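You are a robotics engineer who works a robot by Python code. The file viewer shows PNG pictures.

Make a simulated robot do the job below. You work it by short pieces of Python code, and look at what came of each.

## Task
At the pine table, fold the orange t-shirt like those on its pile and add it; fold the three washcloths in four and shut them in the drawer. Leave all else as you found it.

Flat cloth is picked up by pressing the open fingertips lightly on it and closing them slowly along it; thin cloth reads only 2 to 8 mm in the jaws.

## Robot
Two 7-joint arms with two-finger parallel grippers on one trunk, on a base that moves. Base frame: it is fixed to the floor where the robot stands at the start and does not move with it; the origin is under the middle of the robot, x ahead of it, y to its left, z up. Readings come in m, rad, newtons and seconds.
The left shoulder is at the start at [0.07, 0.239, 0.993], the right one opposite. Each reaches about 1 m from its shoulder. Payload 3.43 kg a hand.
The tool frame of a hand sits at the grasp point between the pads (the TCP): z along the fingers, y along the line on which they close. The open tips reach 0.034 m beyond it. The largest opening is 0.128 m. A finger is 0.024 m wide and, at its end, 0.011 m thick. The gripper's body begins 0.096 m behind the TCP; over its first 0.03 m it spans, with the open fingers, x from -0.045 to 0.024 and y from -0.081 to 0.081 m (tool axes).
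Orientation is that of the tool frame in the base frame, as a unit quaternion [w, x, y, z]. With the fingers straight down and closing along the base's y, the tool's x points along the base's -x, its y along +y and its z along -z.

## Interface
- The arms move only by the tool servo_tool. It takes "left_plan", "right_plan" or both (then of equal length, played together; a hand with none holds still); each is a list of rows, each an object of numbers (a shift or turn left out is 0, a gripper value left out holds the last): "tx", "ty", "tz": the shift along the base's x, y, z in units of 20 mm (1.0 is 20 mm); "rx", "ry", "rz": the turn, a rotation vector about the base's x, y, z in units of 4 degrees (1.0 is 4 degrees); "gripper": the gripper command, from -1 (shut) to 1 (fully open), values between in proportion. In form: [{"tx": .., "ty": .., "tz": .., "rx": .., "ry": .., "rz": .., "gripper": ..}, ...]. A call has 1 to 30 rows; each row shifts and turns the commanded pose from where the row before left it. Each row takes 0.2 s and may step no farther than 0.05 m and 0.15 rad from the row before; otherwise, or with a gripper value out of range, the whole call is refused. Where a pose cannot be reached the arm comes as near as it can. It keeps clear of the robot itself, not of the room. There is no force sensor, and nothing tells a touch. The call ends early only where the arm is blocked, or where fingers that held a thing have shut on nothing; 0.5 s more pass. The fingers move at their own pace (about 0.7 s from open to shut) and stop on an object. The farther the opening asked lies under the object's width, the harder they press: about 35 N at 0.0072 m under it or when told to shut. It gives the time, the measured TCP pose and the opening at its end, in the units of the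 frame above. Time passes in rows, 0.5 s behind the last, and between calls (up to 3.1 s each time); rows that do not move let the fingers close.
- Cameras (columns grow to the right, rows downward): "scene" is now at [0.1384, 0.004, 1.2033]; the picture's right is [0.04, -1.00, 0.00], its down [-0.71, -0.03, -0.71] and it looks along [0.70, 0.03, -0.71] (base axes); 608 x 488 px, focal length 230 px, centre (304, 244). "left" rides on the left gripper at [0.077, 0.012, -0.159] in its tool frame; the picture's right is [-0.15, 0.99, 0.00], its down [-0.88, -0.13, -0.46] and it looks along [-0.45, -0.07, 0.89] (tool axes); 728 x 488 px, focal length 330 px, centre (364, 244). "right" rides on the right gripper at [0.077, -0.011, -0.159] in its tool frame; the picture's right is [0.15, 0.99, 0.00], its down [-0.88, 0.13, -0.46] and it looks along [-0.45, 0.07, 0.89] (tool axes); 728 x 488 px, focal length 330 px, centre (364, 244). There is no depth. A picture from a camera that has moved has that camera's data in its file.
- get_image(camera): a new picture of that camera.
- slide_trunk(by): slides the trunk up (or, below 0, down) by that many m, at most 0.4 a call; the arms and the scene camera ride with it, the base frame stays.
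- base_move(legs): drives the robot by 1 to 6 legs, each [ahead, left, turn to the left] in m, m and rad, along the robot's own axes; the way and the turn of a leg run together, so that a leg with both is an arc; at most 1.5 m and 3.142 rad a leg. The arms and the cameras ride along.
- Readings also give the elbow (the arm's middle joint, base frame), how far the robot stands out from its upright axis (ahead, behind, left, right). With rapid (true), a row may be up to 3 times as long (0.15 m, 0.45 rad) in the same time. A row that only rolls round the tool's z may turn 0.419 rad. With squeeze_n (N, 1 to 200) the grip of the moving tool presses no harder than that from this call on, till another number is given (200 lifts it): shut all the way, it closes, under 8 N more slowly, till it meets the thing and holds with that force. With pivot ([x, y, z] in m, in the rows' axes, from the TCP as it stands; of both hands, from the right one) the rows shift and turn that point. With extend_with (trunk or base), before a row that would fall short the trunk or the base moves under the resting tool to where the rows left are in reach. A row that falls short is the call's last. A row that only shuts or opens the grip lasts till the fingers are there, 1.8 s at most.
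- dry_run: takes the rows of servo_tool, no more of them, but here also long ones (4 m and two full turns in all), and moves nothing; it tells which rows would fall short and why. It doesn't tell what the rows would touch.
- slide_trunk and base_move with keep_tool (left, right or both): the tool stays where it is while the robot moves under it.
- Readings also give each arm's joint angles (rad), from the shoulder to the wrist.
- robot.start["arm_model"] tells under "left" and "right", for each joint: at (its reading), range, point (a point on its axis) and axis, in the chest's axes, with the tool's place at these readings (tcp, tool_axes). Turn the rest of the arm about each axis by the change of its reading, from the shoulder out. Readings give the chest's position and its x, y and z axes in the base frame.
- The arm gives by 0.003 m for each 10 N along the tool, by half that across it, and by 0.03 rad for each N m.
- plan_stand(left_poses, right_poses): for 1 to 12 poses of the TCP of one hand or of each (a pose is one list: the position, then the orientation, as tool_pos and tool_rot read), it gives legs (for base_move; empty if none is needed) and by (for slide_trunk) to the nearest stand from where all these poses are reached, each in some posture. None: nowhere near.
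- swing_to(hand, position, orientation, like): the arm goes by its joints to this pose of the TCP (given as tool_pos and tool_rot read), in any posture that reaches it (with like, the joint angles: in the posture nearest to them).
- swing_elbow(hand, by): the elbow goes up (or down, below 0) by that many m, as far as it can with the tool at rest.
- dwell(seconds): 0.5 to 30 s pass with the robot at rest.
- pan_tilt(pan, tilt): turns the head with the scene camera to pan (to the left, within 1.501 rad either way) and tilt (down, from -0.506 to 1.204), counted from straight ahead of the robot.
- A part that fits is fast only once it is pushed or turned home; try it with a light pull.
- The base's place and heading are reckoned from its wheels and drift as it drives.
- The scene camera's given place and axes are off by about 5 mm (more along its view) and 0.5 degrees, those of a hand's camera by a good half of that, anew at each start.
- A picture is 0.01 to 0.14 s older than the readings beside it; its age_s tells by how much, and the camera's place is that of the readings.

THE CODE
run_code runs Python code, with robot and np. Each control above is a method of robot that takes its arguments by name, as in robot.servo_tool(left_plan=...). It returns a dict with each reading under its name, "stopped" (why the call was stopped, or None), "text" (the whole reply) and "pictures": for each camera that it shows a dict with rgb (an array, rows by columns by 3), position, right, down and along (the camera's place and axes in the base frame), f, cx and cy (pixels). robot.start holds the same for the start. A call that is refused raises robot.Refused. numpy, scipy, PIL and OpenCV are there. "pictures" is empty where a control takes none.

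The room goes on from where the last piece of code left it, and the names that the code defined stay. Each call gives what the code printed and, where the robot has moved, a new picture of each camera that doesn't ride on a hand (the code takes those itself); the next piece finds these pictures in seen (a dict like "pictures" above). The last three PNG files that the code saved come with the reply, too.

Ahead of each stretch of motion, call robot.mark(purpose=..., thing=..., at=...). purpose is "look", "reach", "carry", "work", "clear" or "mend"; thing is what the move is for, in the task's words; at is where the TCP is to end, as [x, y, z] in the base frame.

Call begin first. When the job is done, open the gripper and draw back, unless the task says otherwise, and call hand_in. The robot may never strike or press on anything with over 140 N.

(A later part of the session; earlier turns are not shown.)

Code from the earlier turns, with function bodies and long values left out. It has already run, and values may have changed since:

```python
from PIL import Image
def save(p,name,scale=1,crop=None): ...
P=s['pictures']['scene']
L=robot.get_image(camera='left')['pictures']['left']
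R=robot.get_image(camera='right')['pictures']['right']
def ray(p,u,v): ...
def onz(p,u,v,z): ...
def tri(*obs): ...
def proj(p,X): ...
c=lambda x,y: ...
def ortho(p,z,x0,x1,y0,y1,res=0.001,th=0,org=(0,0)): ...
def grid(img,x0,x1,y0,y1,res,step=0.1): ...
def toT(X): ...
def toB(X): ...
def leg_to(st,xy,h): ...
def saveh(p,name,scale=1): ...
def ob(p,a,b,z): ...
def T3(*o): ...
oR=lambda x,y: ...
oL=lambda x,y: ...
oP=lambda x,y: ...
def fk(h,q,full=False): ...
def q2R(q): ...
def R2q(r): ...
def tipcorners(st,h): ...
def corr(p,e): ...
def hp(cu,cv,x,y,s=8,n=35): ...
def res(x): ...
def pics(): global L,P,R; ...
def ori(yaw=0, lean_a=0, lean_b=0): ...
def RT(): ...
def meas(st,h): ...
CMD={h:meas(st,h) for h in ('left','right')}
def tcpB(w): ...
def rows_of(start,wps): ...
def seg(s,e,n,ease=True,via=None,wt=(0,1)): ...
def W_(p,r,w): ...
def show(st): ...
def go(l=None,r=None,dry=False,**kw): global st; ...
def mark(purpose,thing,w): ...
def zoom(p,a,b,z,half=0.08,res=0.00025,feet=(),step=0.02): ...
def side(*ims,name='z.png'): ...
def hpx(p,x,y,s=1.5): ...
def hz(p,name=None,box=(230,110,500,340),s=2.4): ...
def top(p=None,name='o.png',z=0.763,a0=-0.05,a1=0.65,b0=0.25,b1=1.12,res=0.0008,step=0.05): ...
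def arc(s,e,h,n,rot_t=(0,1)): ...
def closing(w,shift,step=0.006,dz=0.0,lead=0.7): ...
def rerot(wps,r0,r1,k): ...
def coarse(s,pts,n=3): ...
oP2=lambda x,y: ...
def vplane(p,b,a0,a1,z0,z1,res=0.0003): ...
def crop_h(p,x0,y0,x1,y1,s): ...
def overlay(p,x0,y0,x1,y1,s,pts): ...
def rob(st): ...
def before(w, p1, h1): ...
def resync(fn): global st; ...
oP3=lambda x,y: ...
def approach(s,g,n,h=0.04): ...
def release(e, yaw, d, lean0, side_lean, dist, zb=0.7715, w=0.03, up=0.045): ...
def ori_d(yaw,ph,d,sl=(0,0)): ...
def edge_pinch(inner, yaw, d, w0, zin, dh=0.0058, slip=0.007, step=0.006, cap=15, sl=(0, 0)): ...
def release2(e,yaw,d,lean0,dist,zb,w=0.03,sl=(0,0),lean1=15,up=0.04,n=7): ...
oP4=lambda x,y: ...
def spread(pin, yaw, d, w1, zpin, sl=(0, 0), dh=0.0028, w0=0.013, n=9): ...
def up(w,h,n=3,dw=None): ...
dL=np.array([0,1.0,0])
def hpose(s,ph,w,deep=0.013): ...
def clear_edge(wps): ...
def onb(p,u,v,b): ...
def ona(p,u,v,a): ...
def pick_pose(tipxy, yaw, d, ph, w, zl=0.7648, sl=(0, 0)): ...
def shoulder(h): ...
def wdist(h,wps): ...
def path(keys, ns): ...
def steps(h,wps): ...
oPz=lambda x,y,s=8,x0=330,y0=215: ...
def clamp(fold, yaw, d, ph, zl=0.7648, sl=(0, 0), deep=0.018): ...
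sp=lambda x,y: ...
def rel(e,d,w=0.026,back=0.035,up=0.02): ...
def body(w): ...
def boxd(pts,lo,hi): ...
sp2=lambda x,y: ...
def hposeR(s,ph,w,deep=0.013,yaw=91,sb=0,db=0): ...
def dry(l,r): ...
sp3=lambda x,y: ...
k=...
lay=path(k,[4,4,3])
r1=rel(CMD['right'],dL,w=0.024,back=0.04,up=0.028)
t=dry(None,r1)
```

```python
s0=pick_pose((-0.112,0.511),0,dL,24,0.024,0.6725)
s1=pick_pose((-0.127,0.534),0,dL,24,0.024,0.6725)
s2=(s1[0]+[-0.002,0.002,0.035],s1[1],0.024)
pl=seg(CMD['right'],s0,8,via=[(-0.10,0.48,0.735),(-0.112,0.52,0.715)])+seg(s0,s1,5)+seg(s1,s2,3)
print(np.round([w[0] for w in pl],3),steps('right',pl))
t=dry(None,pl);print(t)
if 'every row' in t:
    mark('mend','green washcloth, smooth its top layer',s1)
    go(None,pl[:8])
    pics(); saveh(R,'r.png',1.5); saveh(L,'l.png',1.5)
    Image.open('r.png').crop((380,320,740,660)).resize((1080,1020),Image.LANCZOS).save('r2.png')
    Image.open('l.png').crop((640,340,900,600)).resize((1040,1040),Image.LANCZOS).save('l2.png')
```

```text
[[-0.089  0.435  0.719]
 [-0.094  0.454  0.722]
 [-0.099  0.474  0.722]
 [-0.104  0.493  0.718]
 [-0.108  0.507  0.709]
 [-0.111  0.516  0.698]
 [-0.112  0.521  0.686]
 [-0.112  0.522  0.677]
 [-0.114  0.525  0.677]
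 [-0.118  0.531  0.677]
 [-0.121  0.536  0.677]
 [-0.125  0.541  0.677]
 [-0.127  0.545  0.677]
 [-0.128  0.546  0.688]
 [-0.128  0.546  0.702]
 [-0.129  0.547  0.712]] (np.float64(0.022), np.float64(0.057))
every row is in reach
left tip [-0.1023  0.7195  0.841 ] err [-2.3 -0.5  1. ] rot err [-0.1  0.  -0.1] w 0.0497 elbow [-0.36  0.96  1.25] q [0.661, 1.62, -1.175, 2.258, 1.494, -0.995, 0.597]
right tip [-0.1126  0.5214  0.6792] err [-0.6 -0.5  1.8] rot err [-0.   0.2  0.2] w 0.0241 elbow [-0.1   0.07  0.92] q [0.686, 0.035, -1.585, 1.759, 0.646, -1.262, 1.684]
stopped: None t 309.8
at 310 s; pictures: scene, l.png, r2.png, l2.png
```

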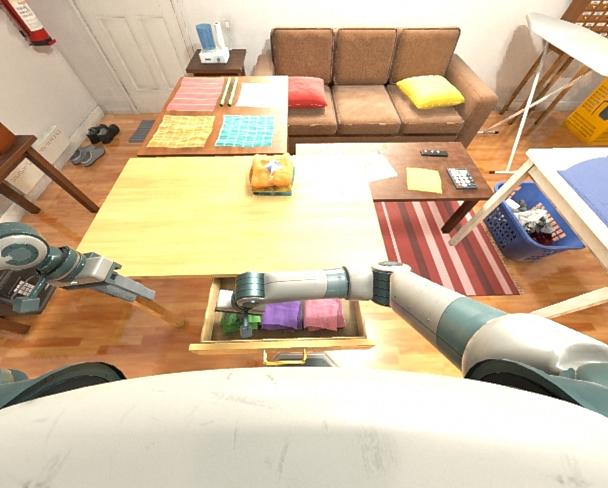

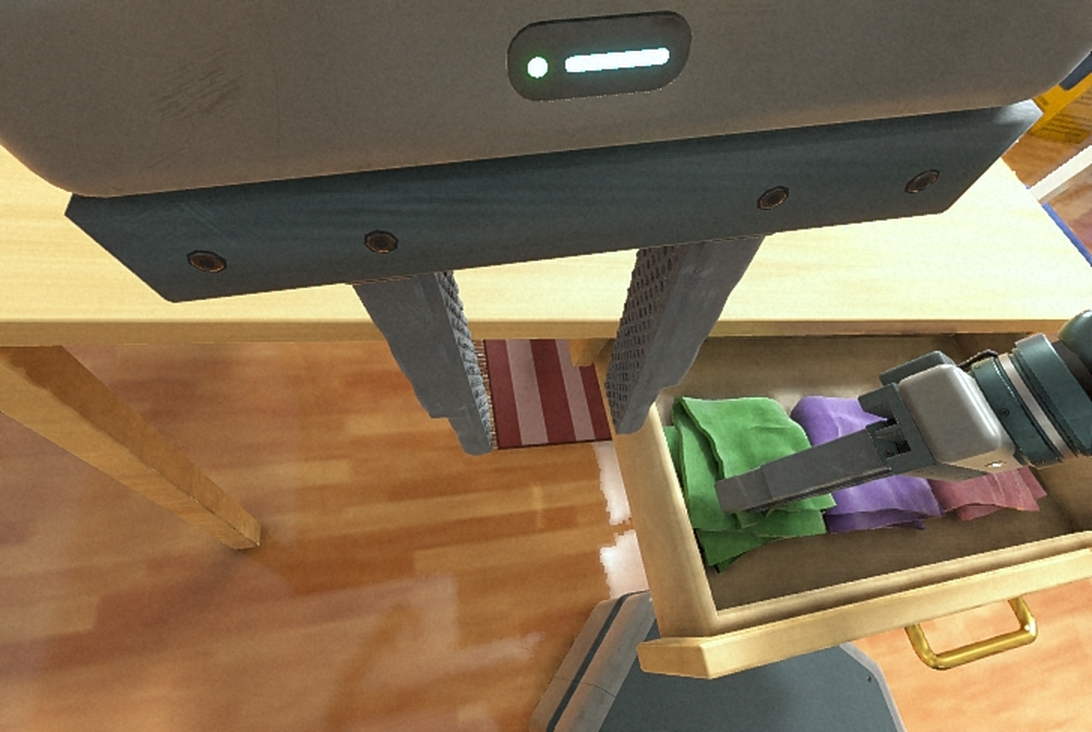

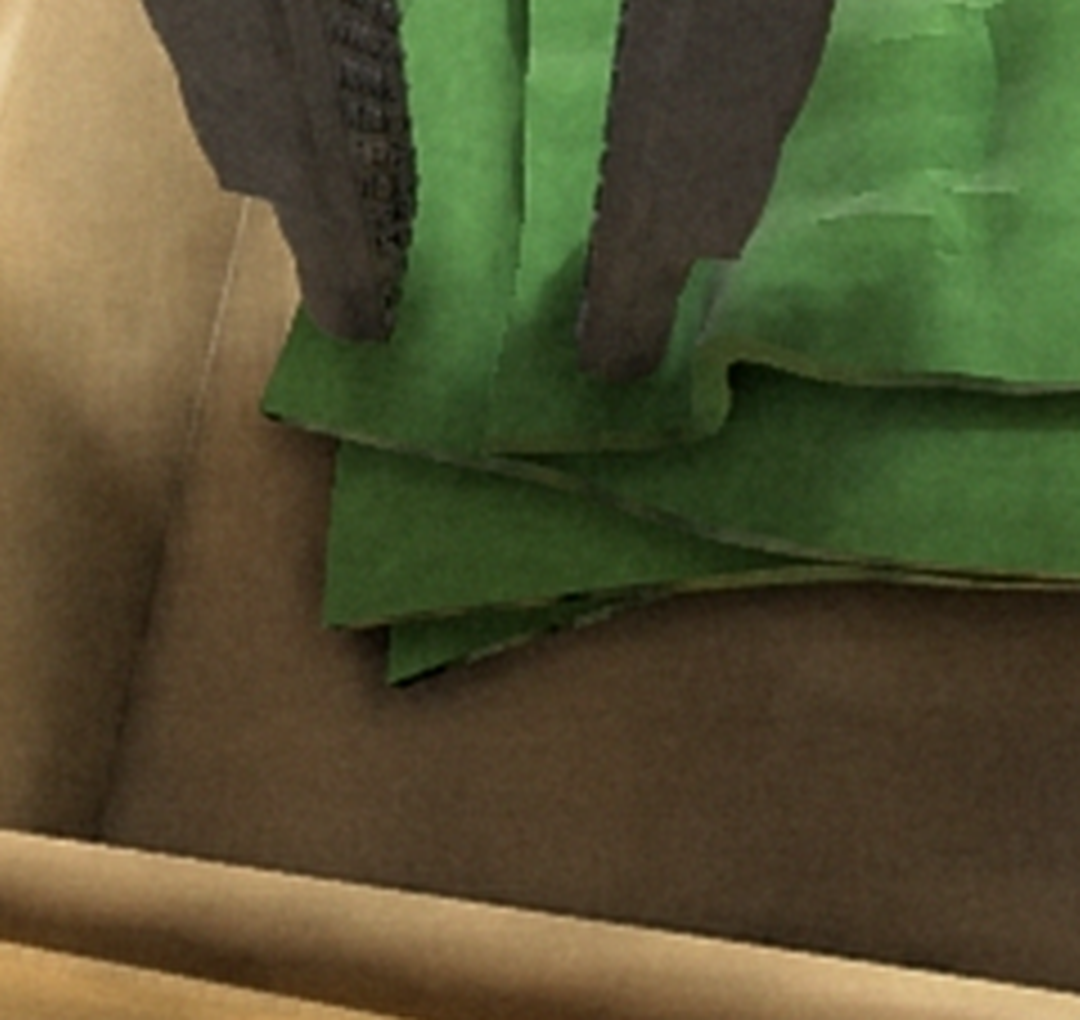

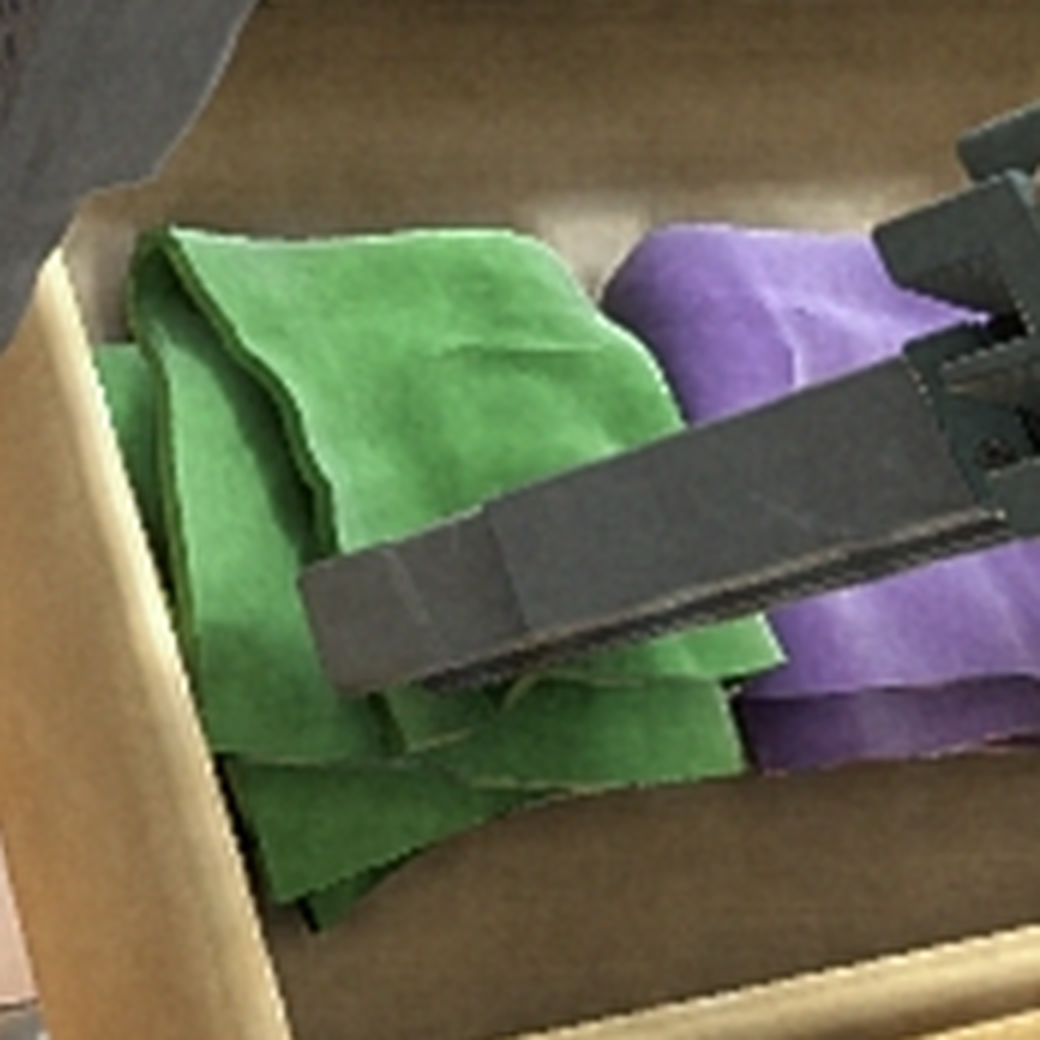

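```python
s0b=(s0[0]+[0,0.001,-0.003],s0[1],s0[2]); s1=pick_pose((-0.127,0.534),0,dL,24,0.024,0.6695)
pl=[s0b]+seg(s0b,s1,5)
go(None,pl)
pics(); saveh(R,'r.png',1.5); saveh(L,'l.png',1.5)
Image.open('r.png').crop((380,320,800,660)).resize((1260,1020),Image.LANCZOS).save('r2.png')
Image.open('l.png').crop((640,340,900,600)).resize((1040,1040),Image.LANCZOS).save('l2.png')
```

```text
left tip [-0.1024  0.7196  0.841 ] err [-2.4 -0.4  1. ] rot err [-0.1  0.  -0.1] w 0.0497 elbow [-0.36  0.96  1.25] q [0.661, 1.62, -1.175, 2.258, 1.494, -0.997, 0.597]
right tip [-0.1268  0.5449  0.6765] err [ 0.2 -0.   2.1] rot err [-0.   0.2  0.2] w 0.0239 elbow [-0.11  0.1   0.91] q [0.663, -0.019, -1.595, 1.719, 0.618, -1.271, 1.696]
stopped: None t 311.5
at 311 s; pictures: scene, l.png, r2.png, l2.png
```

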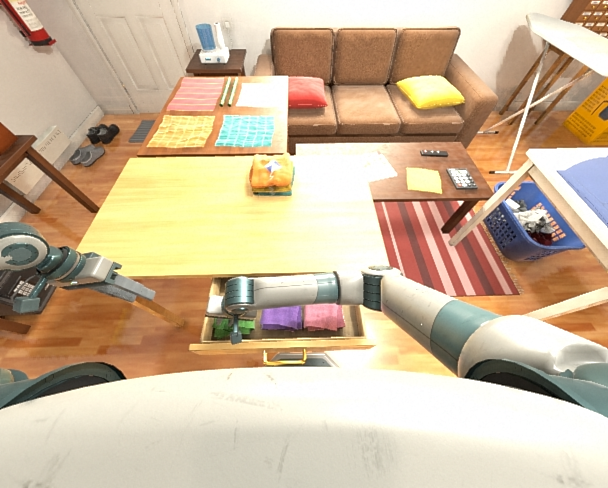

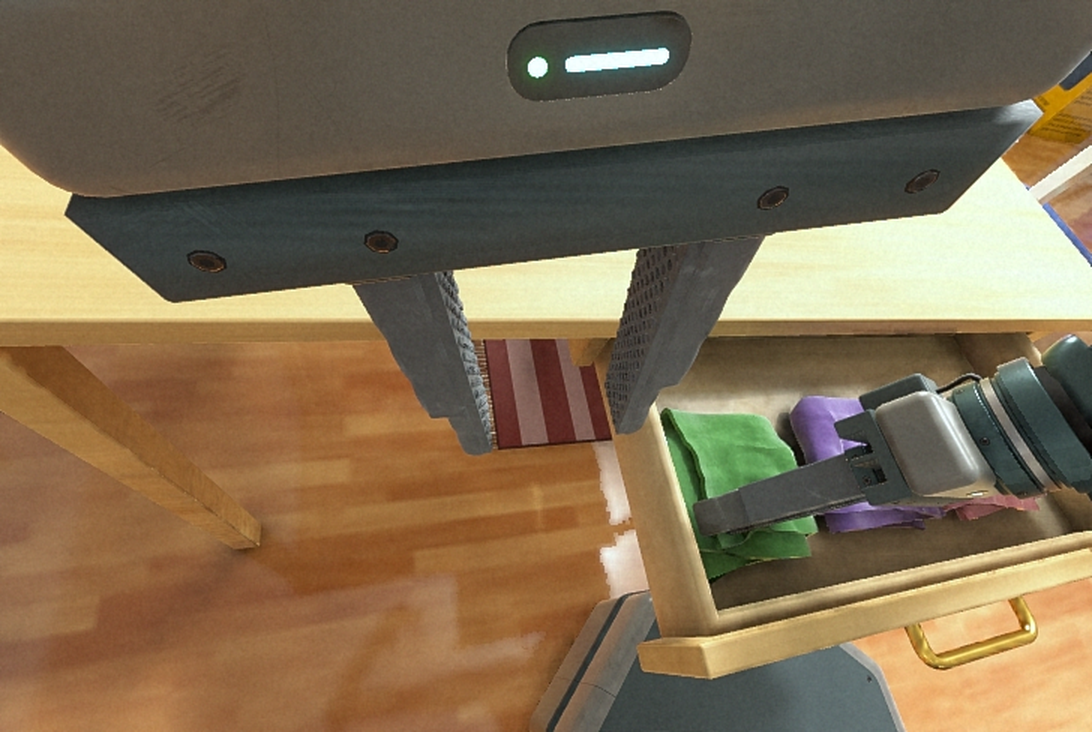

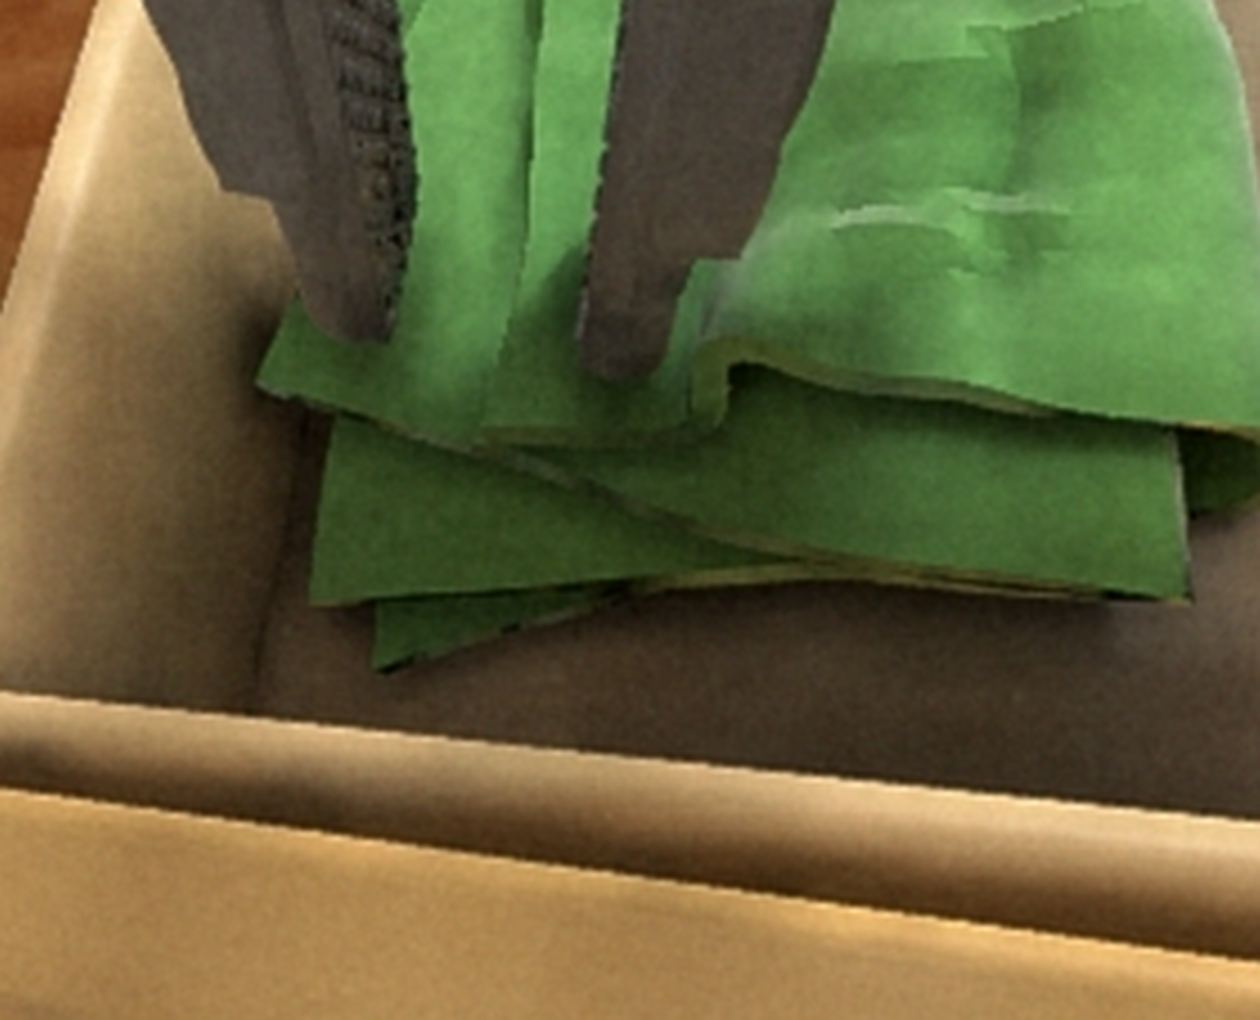

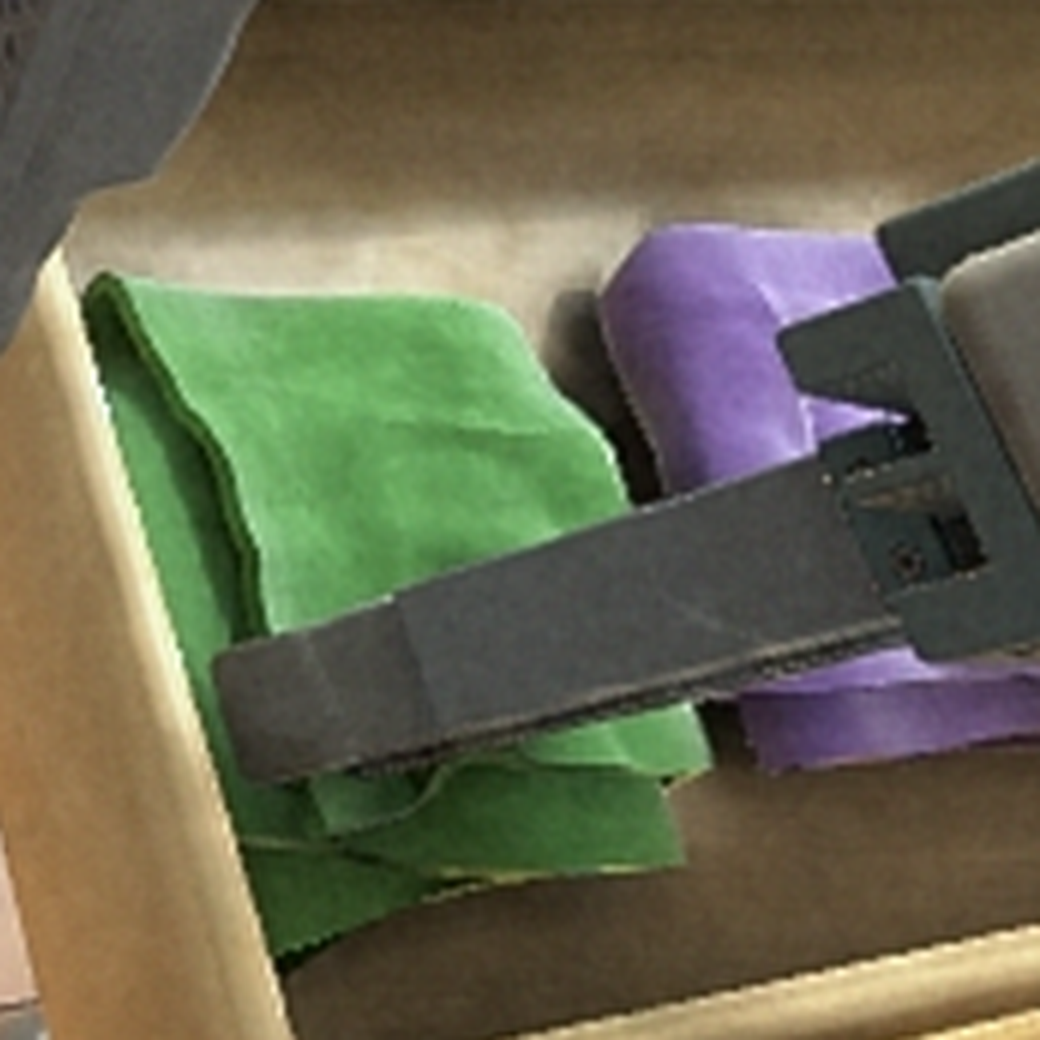

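```python
c0=CMD['right']
u0=(c0[0]+[0,0,0.022],ori(0,0,-20),0.026)
p0=W_((-0.121,0.5045,0.6665),ori(0,0,0),0.035)
p1=W_((-0.123,0.5115,0.6665),ori(0,0,0),0.057)
pl=seg(c0,u0,2)+seg(u0,p0,7,via=[(-0.124,0.52,0.715),(-0.121,0.5045,0.71)],wt=(0,0.6))
sp=seg(p0,p1,5,ease=False)+[p1]
print(steps('right',pl+sp))
t=dry(None,pl+sp);print(t)
if 'every row' in t:
    mark('mend','green washcloth, smooth its top layer',p1)
    go(None,pl)
    pics(); saveh(R,'r.png',1.5); saveh(L,'l.png',1.5)
    Image.open('r.png').crop((340,320,800,660)).resize((1380,1020),Image.LANCZOS).save('r2.png')
    Image.open('l.png').crop((640,340,900,600)).resize((1040,1040),Image.LANCZOS).save('l2.png')
```

```text
(np.float64(0.013), np.float64(0.062))
every row is in reach
left tip [-0.1025  0.7195  0.8412] err [-2.5 -0.5  1.2] rot err [-0.1  0.  -0.1] w 0.0497 elbow [-0.36  0.96  1.25] q [0.663, 1.62, -1.173, 2.26, 1.492, -0.997, 0.599]
right tip [-0.121   0.5046  0.6694] err [-0.   0.1  2.9] rot err [-0.1 -0.2  0.1] w 0.035 elbow [-0.09  0.17  0.94] q [0.749, -0.187, -1.649, 1.55, 0.757, -1.635, 1.74]
stopped: None t 313.8
at 314 s; pictures: scene, l.png, r2.png, l2.png
```

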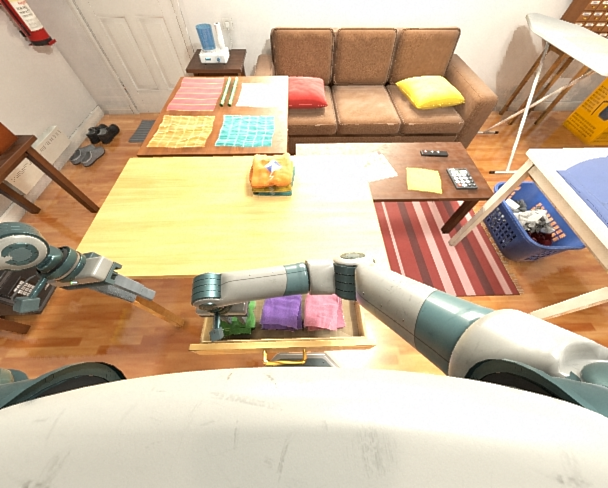

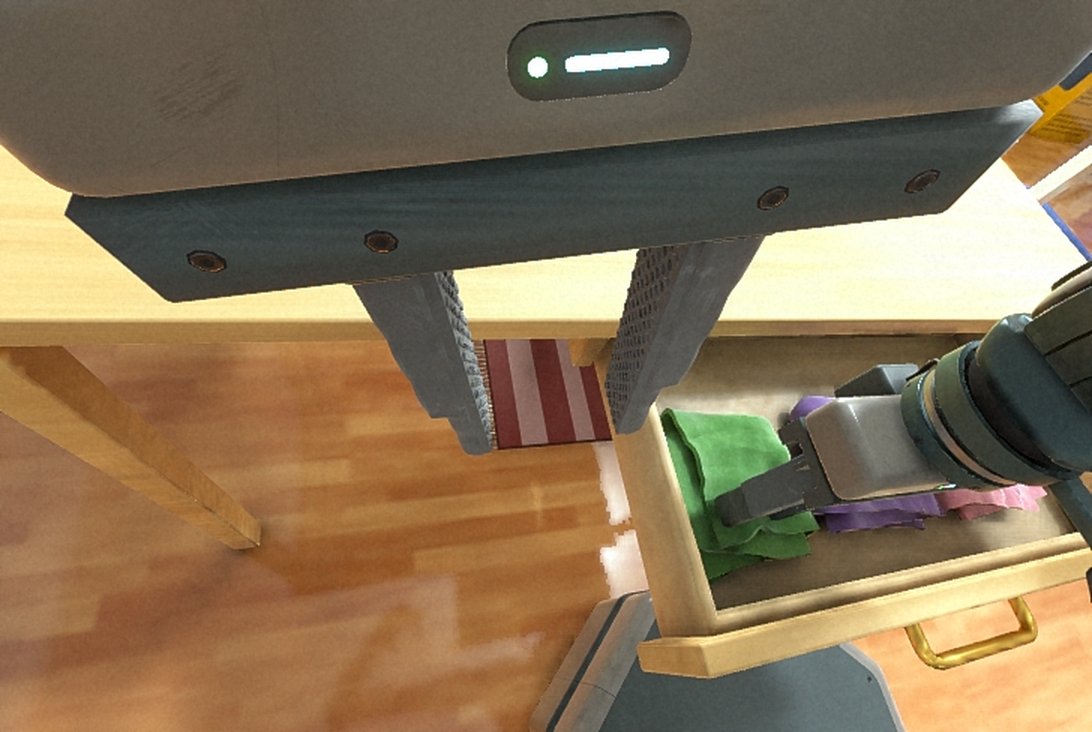

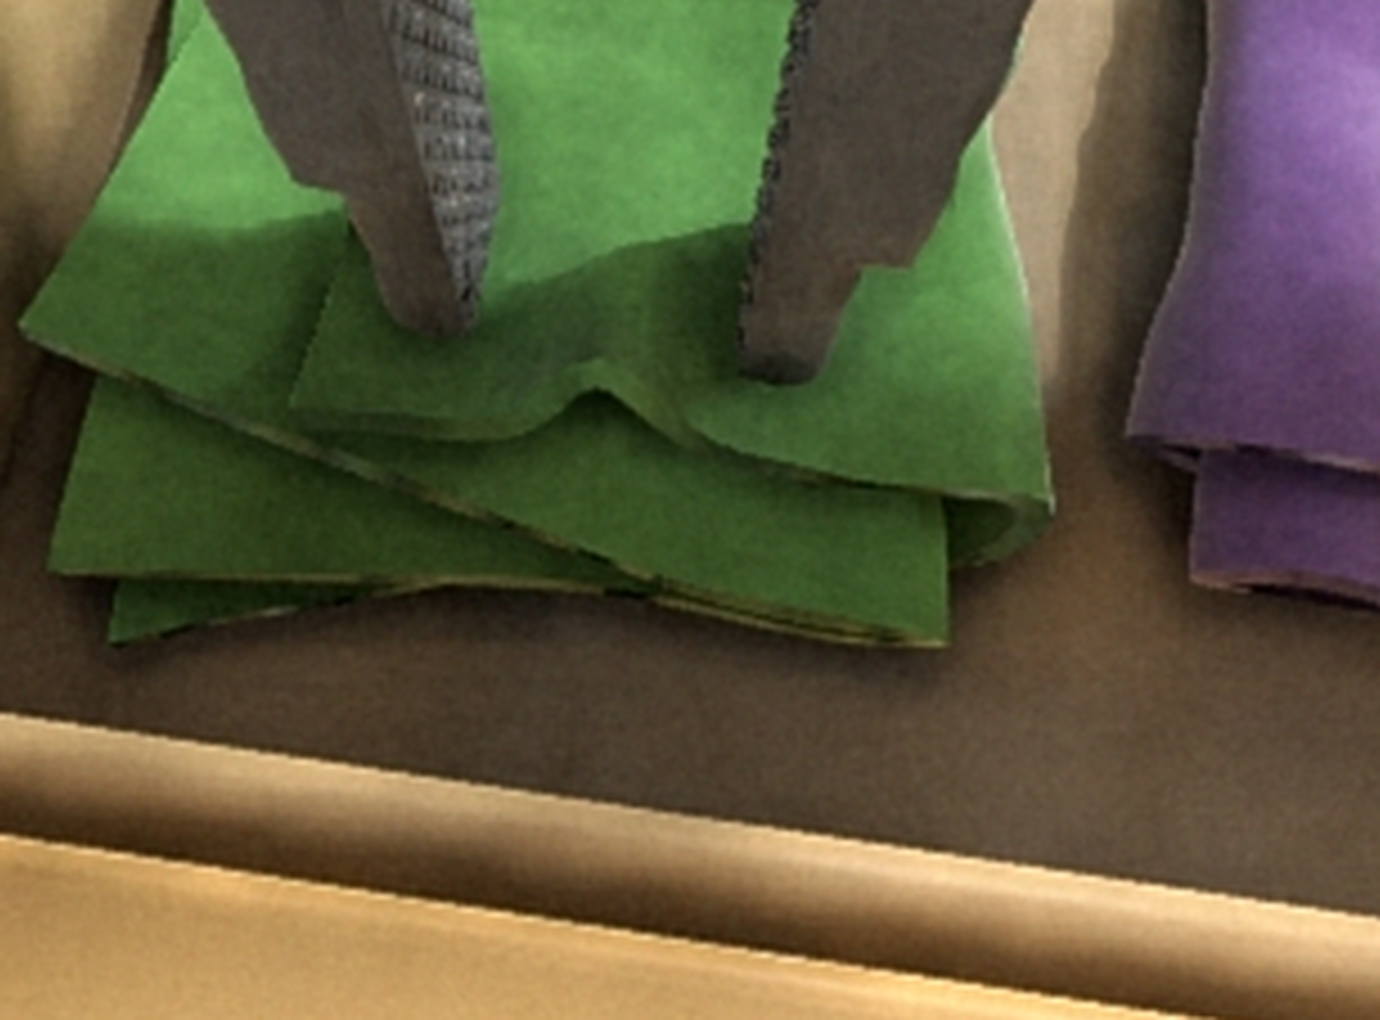

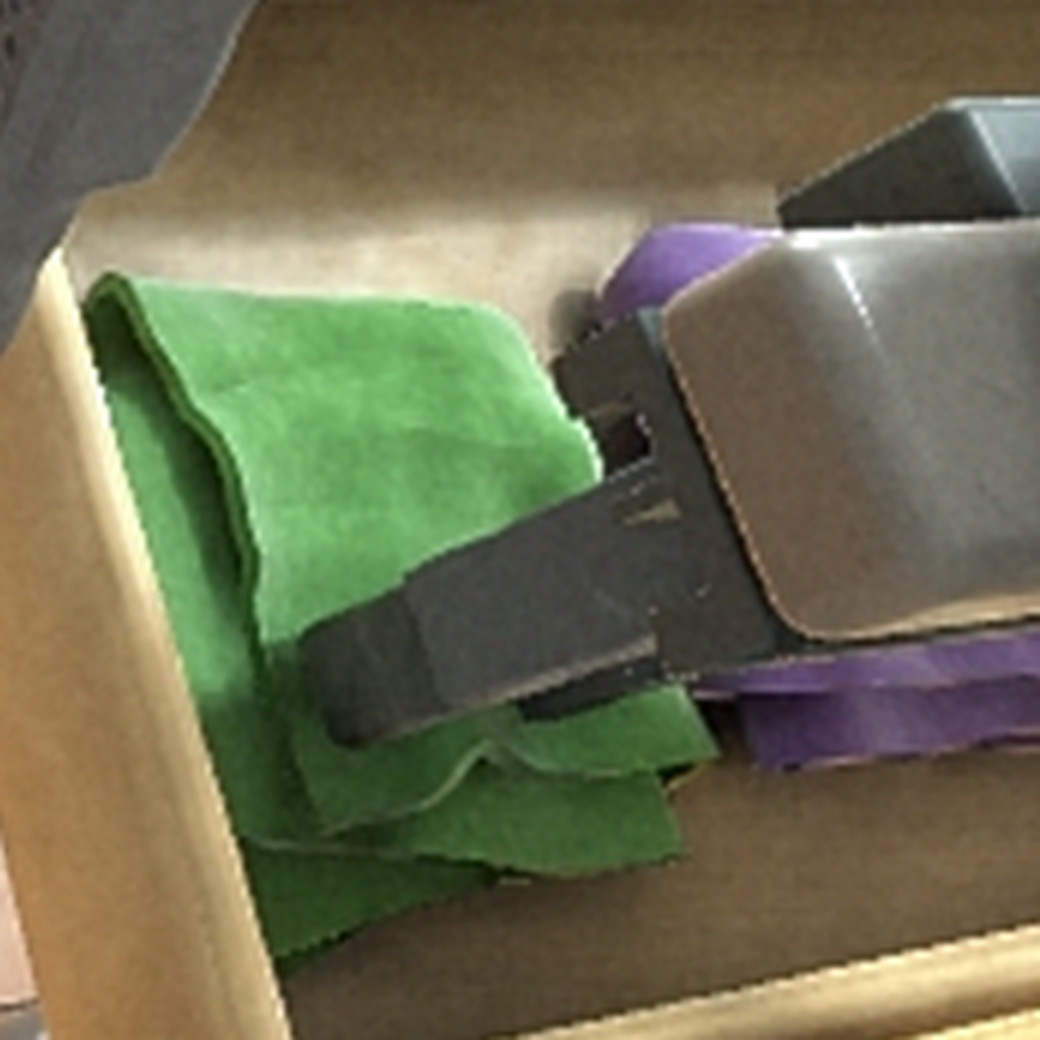

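```python
q0=W_((-0.121,0.5045,0.666),ori(0,0,-2.5),0.035)
p1=W_((-0.121,0.5045,0.666),ori(0,0,-2.0),0.054)
sp=[q0]+seg(q0,p1,5,ease=False)+[p1]
go(None,sp)
pics(); saveh(R,'r.png',1.5); saveh(L,'l.png',1.5)
Image.open('r.png').crop((340,320,800,660)).resize((1380,1020),Image.LANCZOS).save('r2.png')
```

```text
left tip [-0.1023  0.7196  0.8411] err [-2.3 -0.4  1.1] rot err [-0.1  0.  -0.1] w 0.0497 elbow [-0.36  0.96  1.25] q [0.663, 1.62, -1.173, 2.26, 1.492, -0.997, 0.599]
right tip [-0.1215  0.5056  0.6686] err [-0.5  1.1  2.6] rot err [0.1 0.  0.2] w 0.0531 elbow [-0.09  0.16  0.94] q [0.742, -0.164, -1.642, 1.574, 0.747, -1.607, 1.737]
stopped: None t 315.3
at 315 s; pictures: scene, r.png, l.png, r2.png
```

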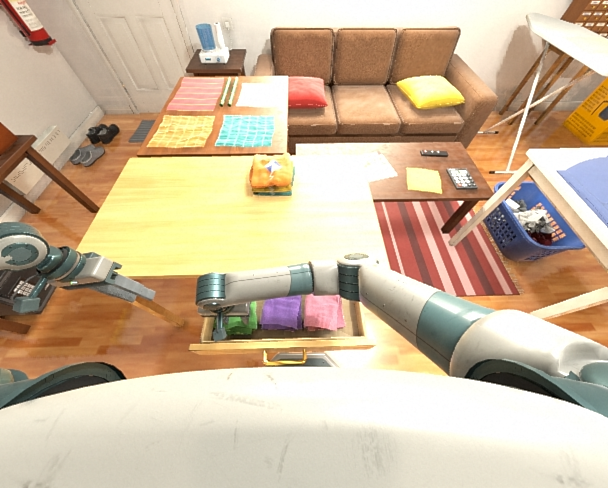

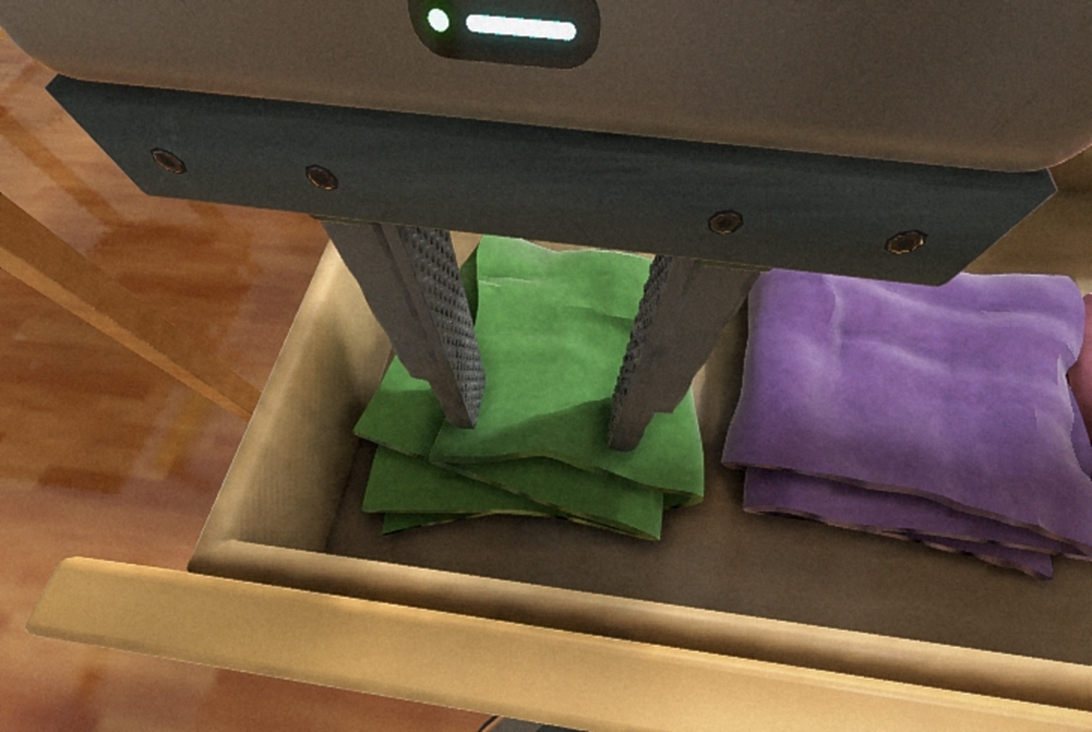

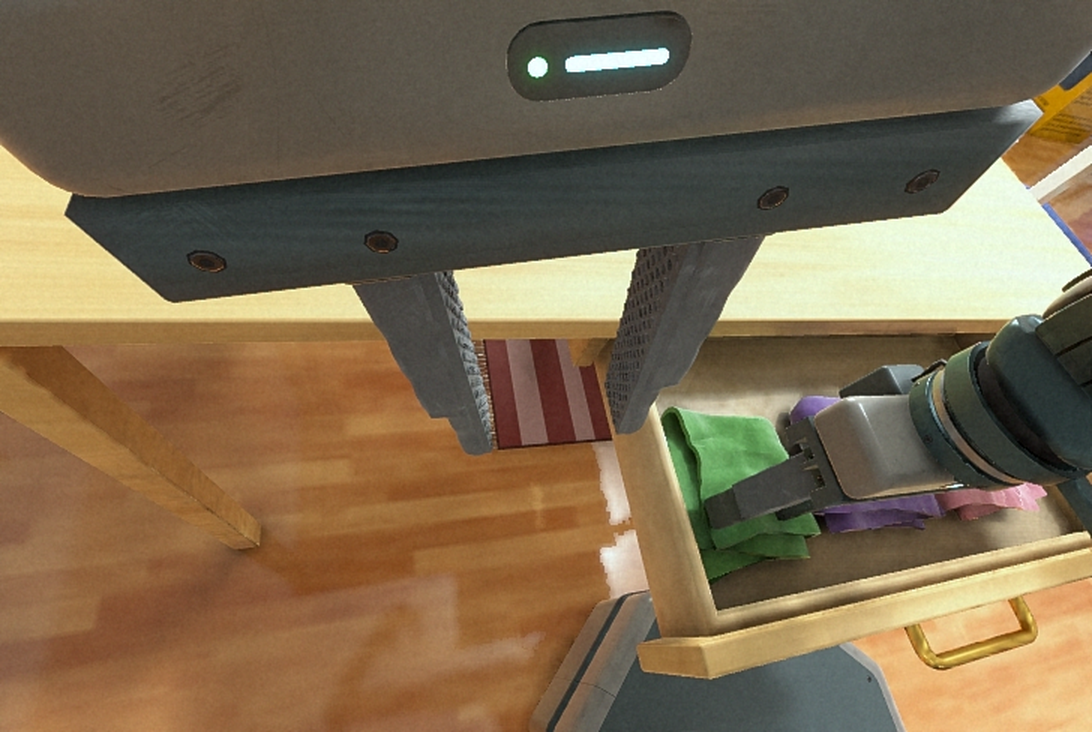

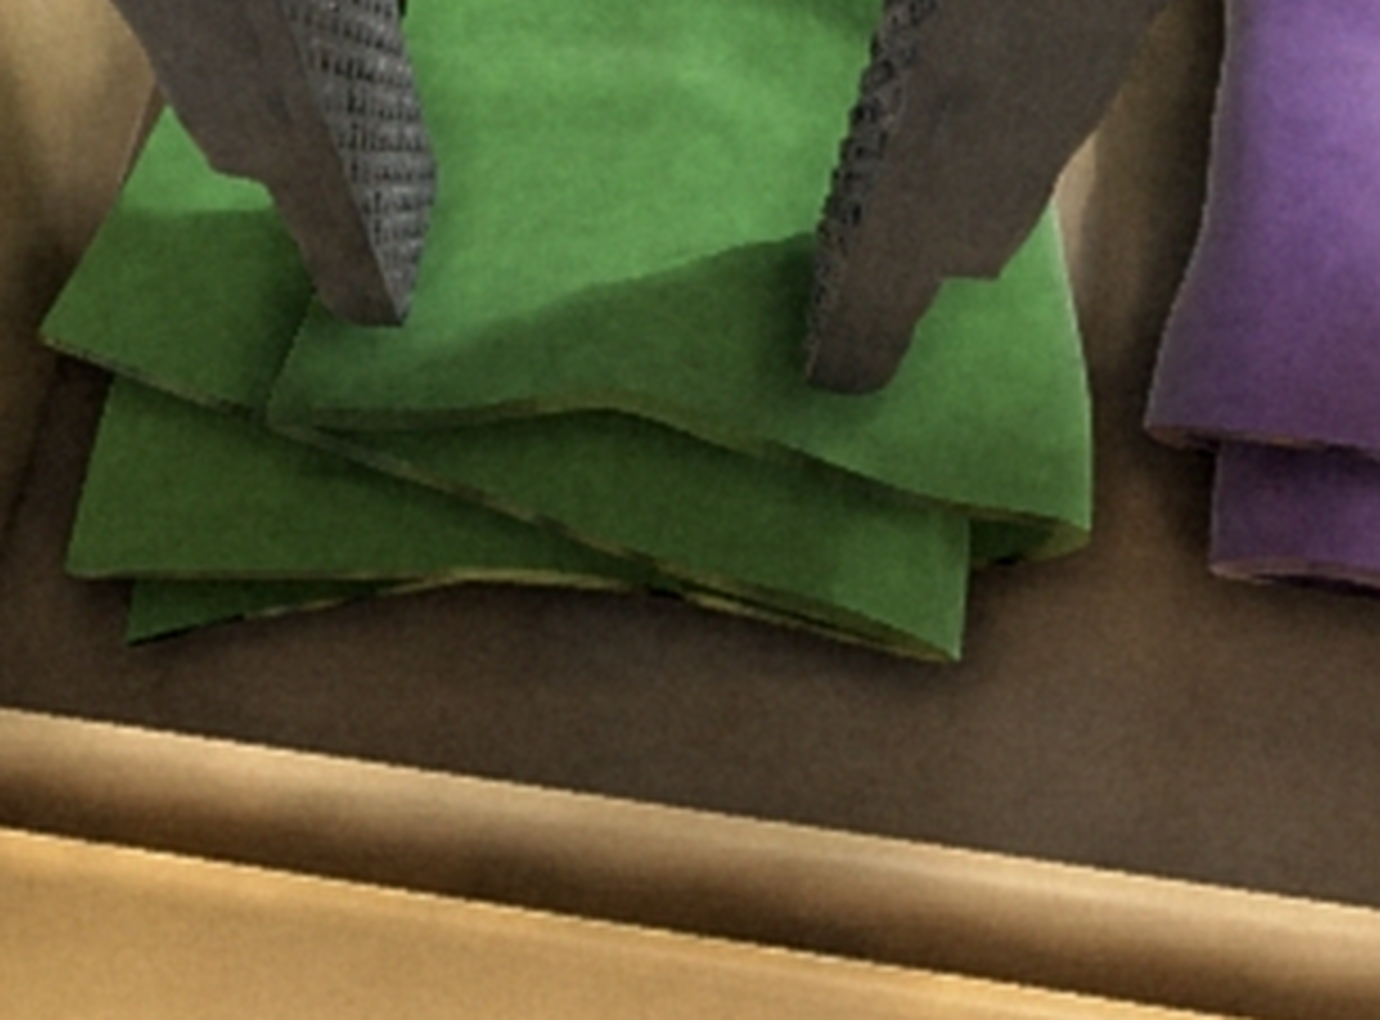

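```python
save(P,'p.png',8,(250,335,330,380))
Image.open('l.png').crop((880,570,1080,700)).resize((1000,650),Image.LANCZOS).save('l2.png')
c0=CMD['right']
h0=hposeR(0.228,3,0.032,0.013)
hup=hposeR(0.228,3,0.032,-0.045)
k=[(c0[0],(0,0,-2),0.054),((-0.121,0.503,0.715),(3,0,-2),0.054),((-0.135,0.47,0.768),(22,0,-3),0.045),((-0.19,0.40,0.778),(58,0,-3),0.035),((-0.242,0.352,0.765),(86,-2,0),0.032),(hup[0],(91,-3,0),0.032)]
pl=path(k,[3,4,6,5,3])
print(steps('right',pl),np.round(wdist('right',pl),2),hup[0],h0[0])
print(dry(None,pl+[h0]))
```

```text
(np.float64(0.02), np.float64(0.117)) [0.59 0.58 0.57 0.56 0.54 0.52 0.51 0.5  0.48 0.47 0.45 0.44 0.43 0.41
 0.4  0.39 0.39 0.38 0.39 0.39 0.4 ] [-0.2509  0.3458  0.7289] [-0.2478  0.3458  0.671 ]
every row is in reach
at 315 s; pictures: scene, p.png, l2.png
```

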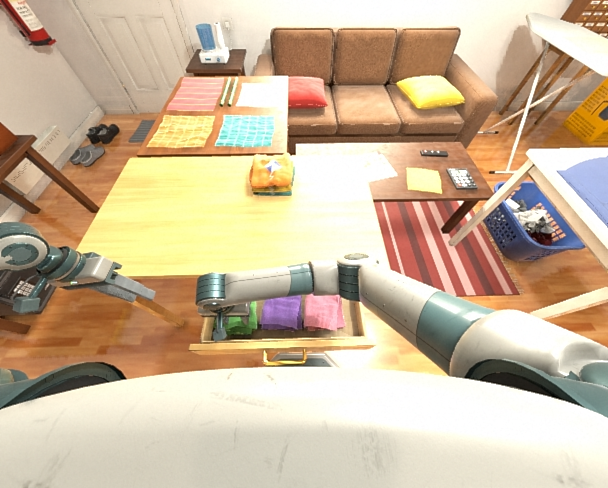

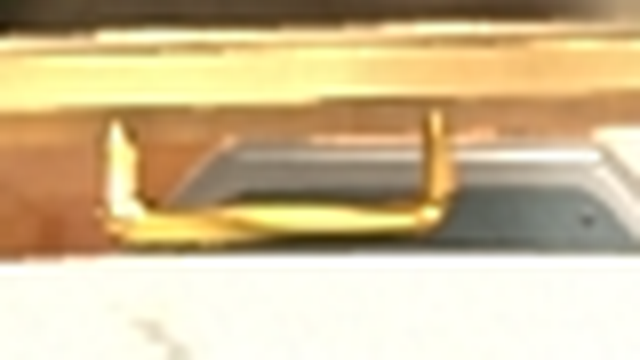

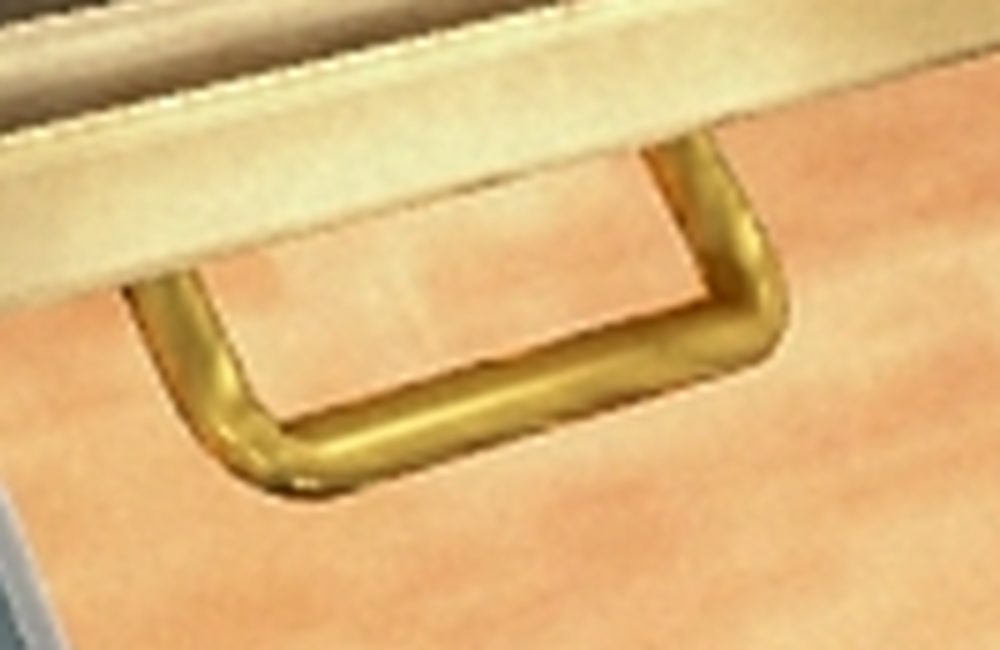

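```python
print(T3(hpx(L,880+280/5,570+465/5),(P,250+122/8,335+227/8)),T3(hpx(L,880+755/5,570+325/5),(P,250+435/8,335+217/8)))
mark('reach','drawer handle',h0)
go(None,pl)
pics(); saveh(R,'r.png',1.5); saveh(L,'l.png',1.5); save(P,'p.png',5,(180,255,390,380))
```

```text
(array([-0.2462,  0.4005,  0.687 ]), array([0.0005, 0.0005])) (array([-0.2439,  0.2863,  0.6825]), array([0.0003, 0.0003]))
left tip [-0.1023  0.7195  0.8411] err [-2.3 -0.5  1.1] rot err [-0.1  0.  -0.1] w 0.0497 elbow [-0.36  0.96  1.25] q [0.663, 1.621, -1.173, 2.26, 1.494, -0.997, 0.597]
right tip [-0.2505  0.3462  0.7307] err [0.3 0.4 1.8] rot err [-0.1  0.   0.1] w 0.033 elbow [-0.02  0.11  1.  ] q [0.998, -0.07, -2.075, 2.26, 0.82, -1.669, 0.869]
stopped: None t 320.0
at 320 s; pictures: scene, r.png, l.png, p.png
```

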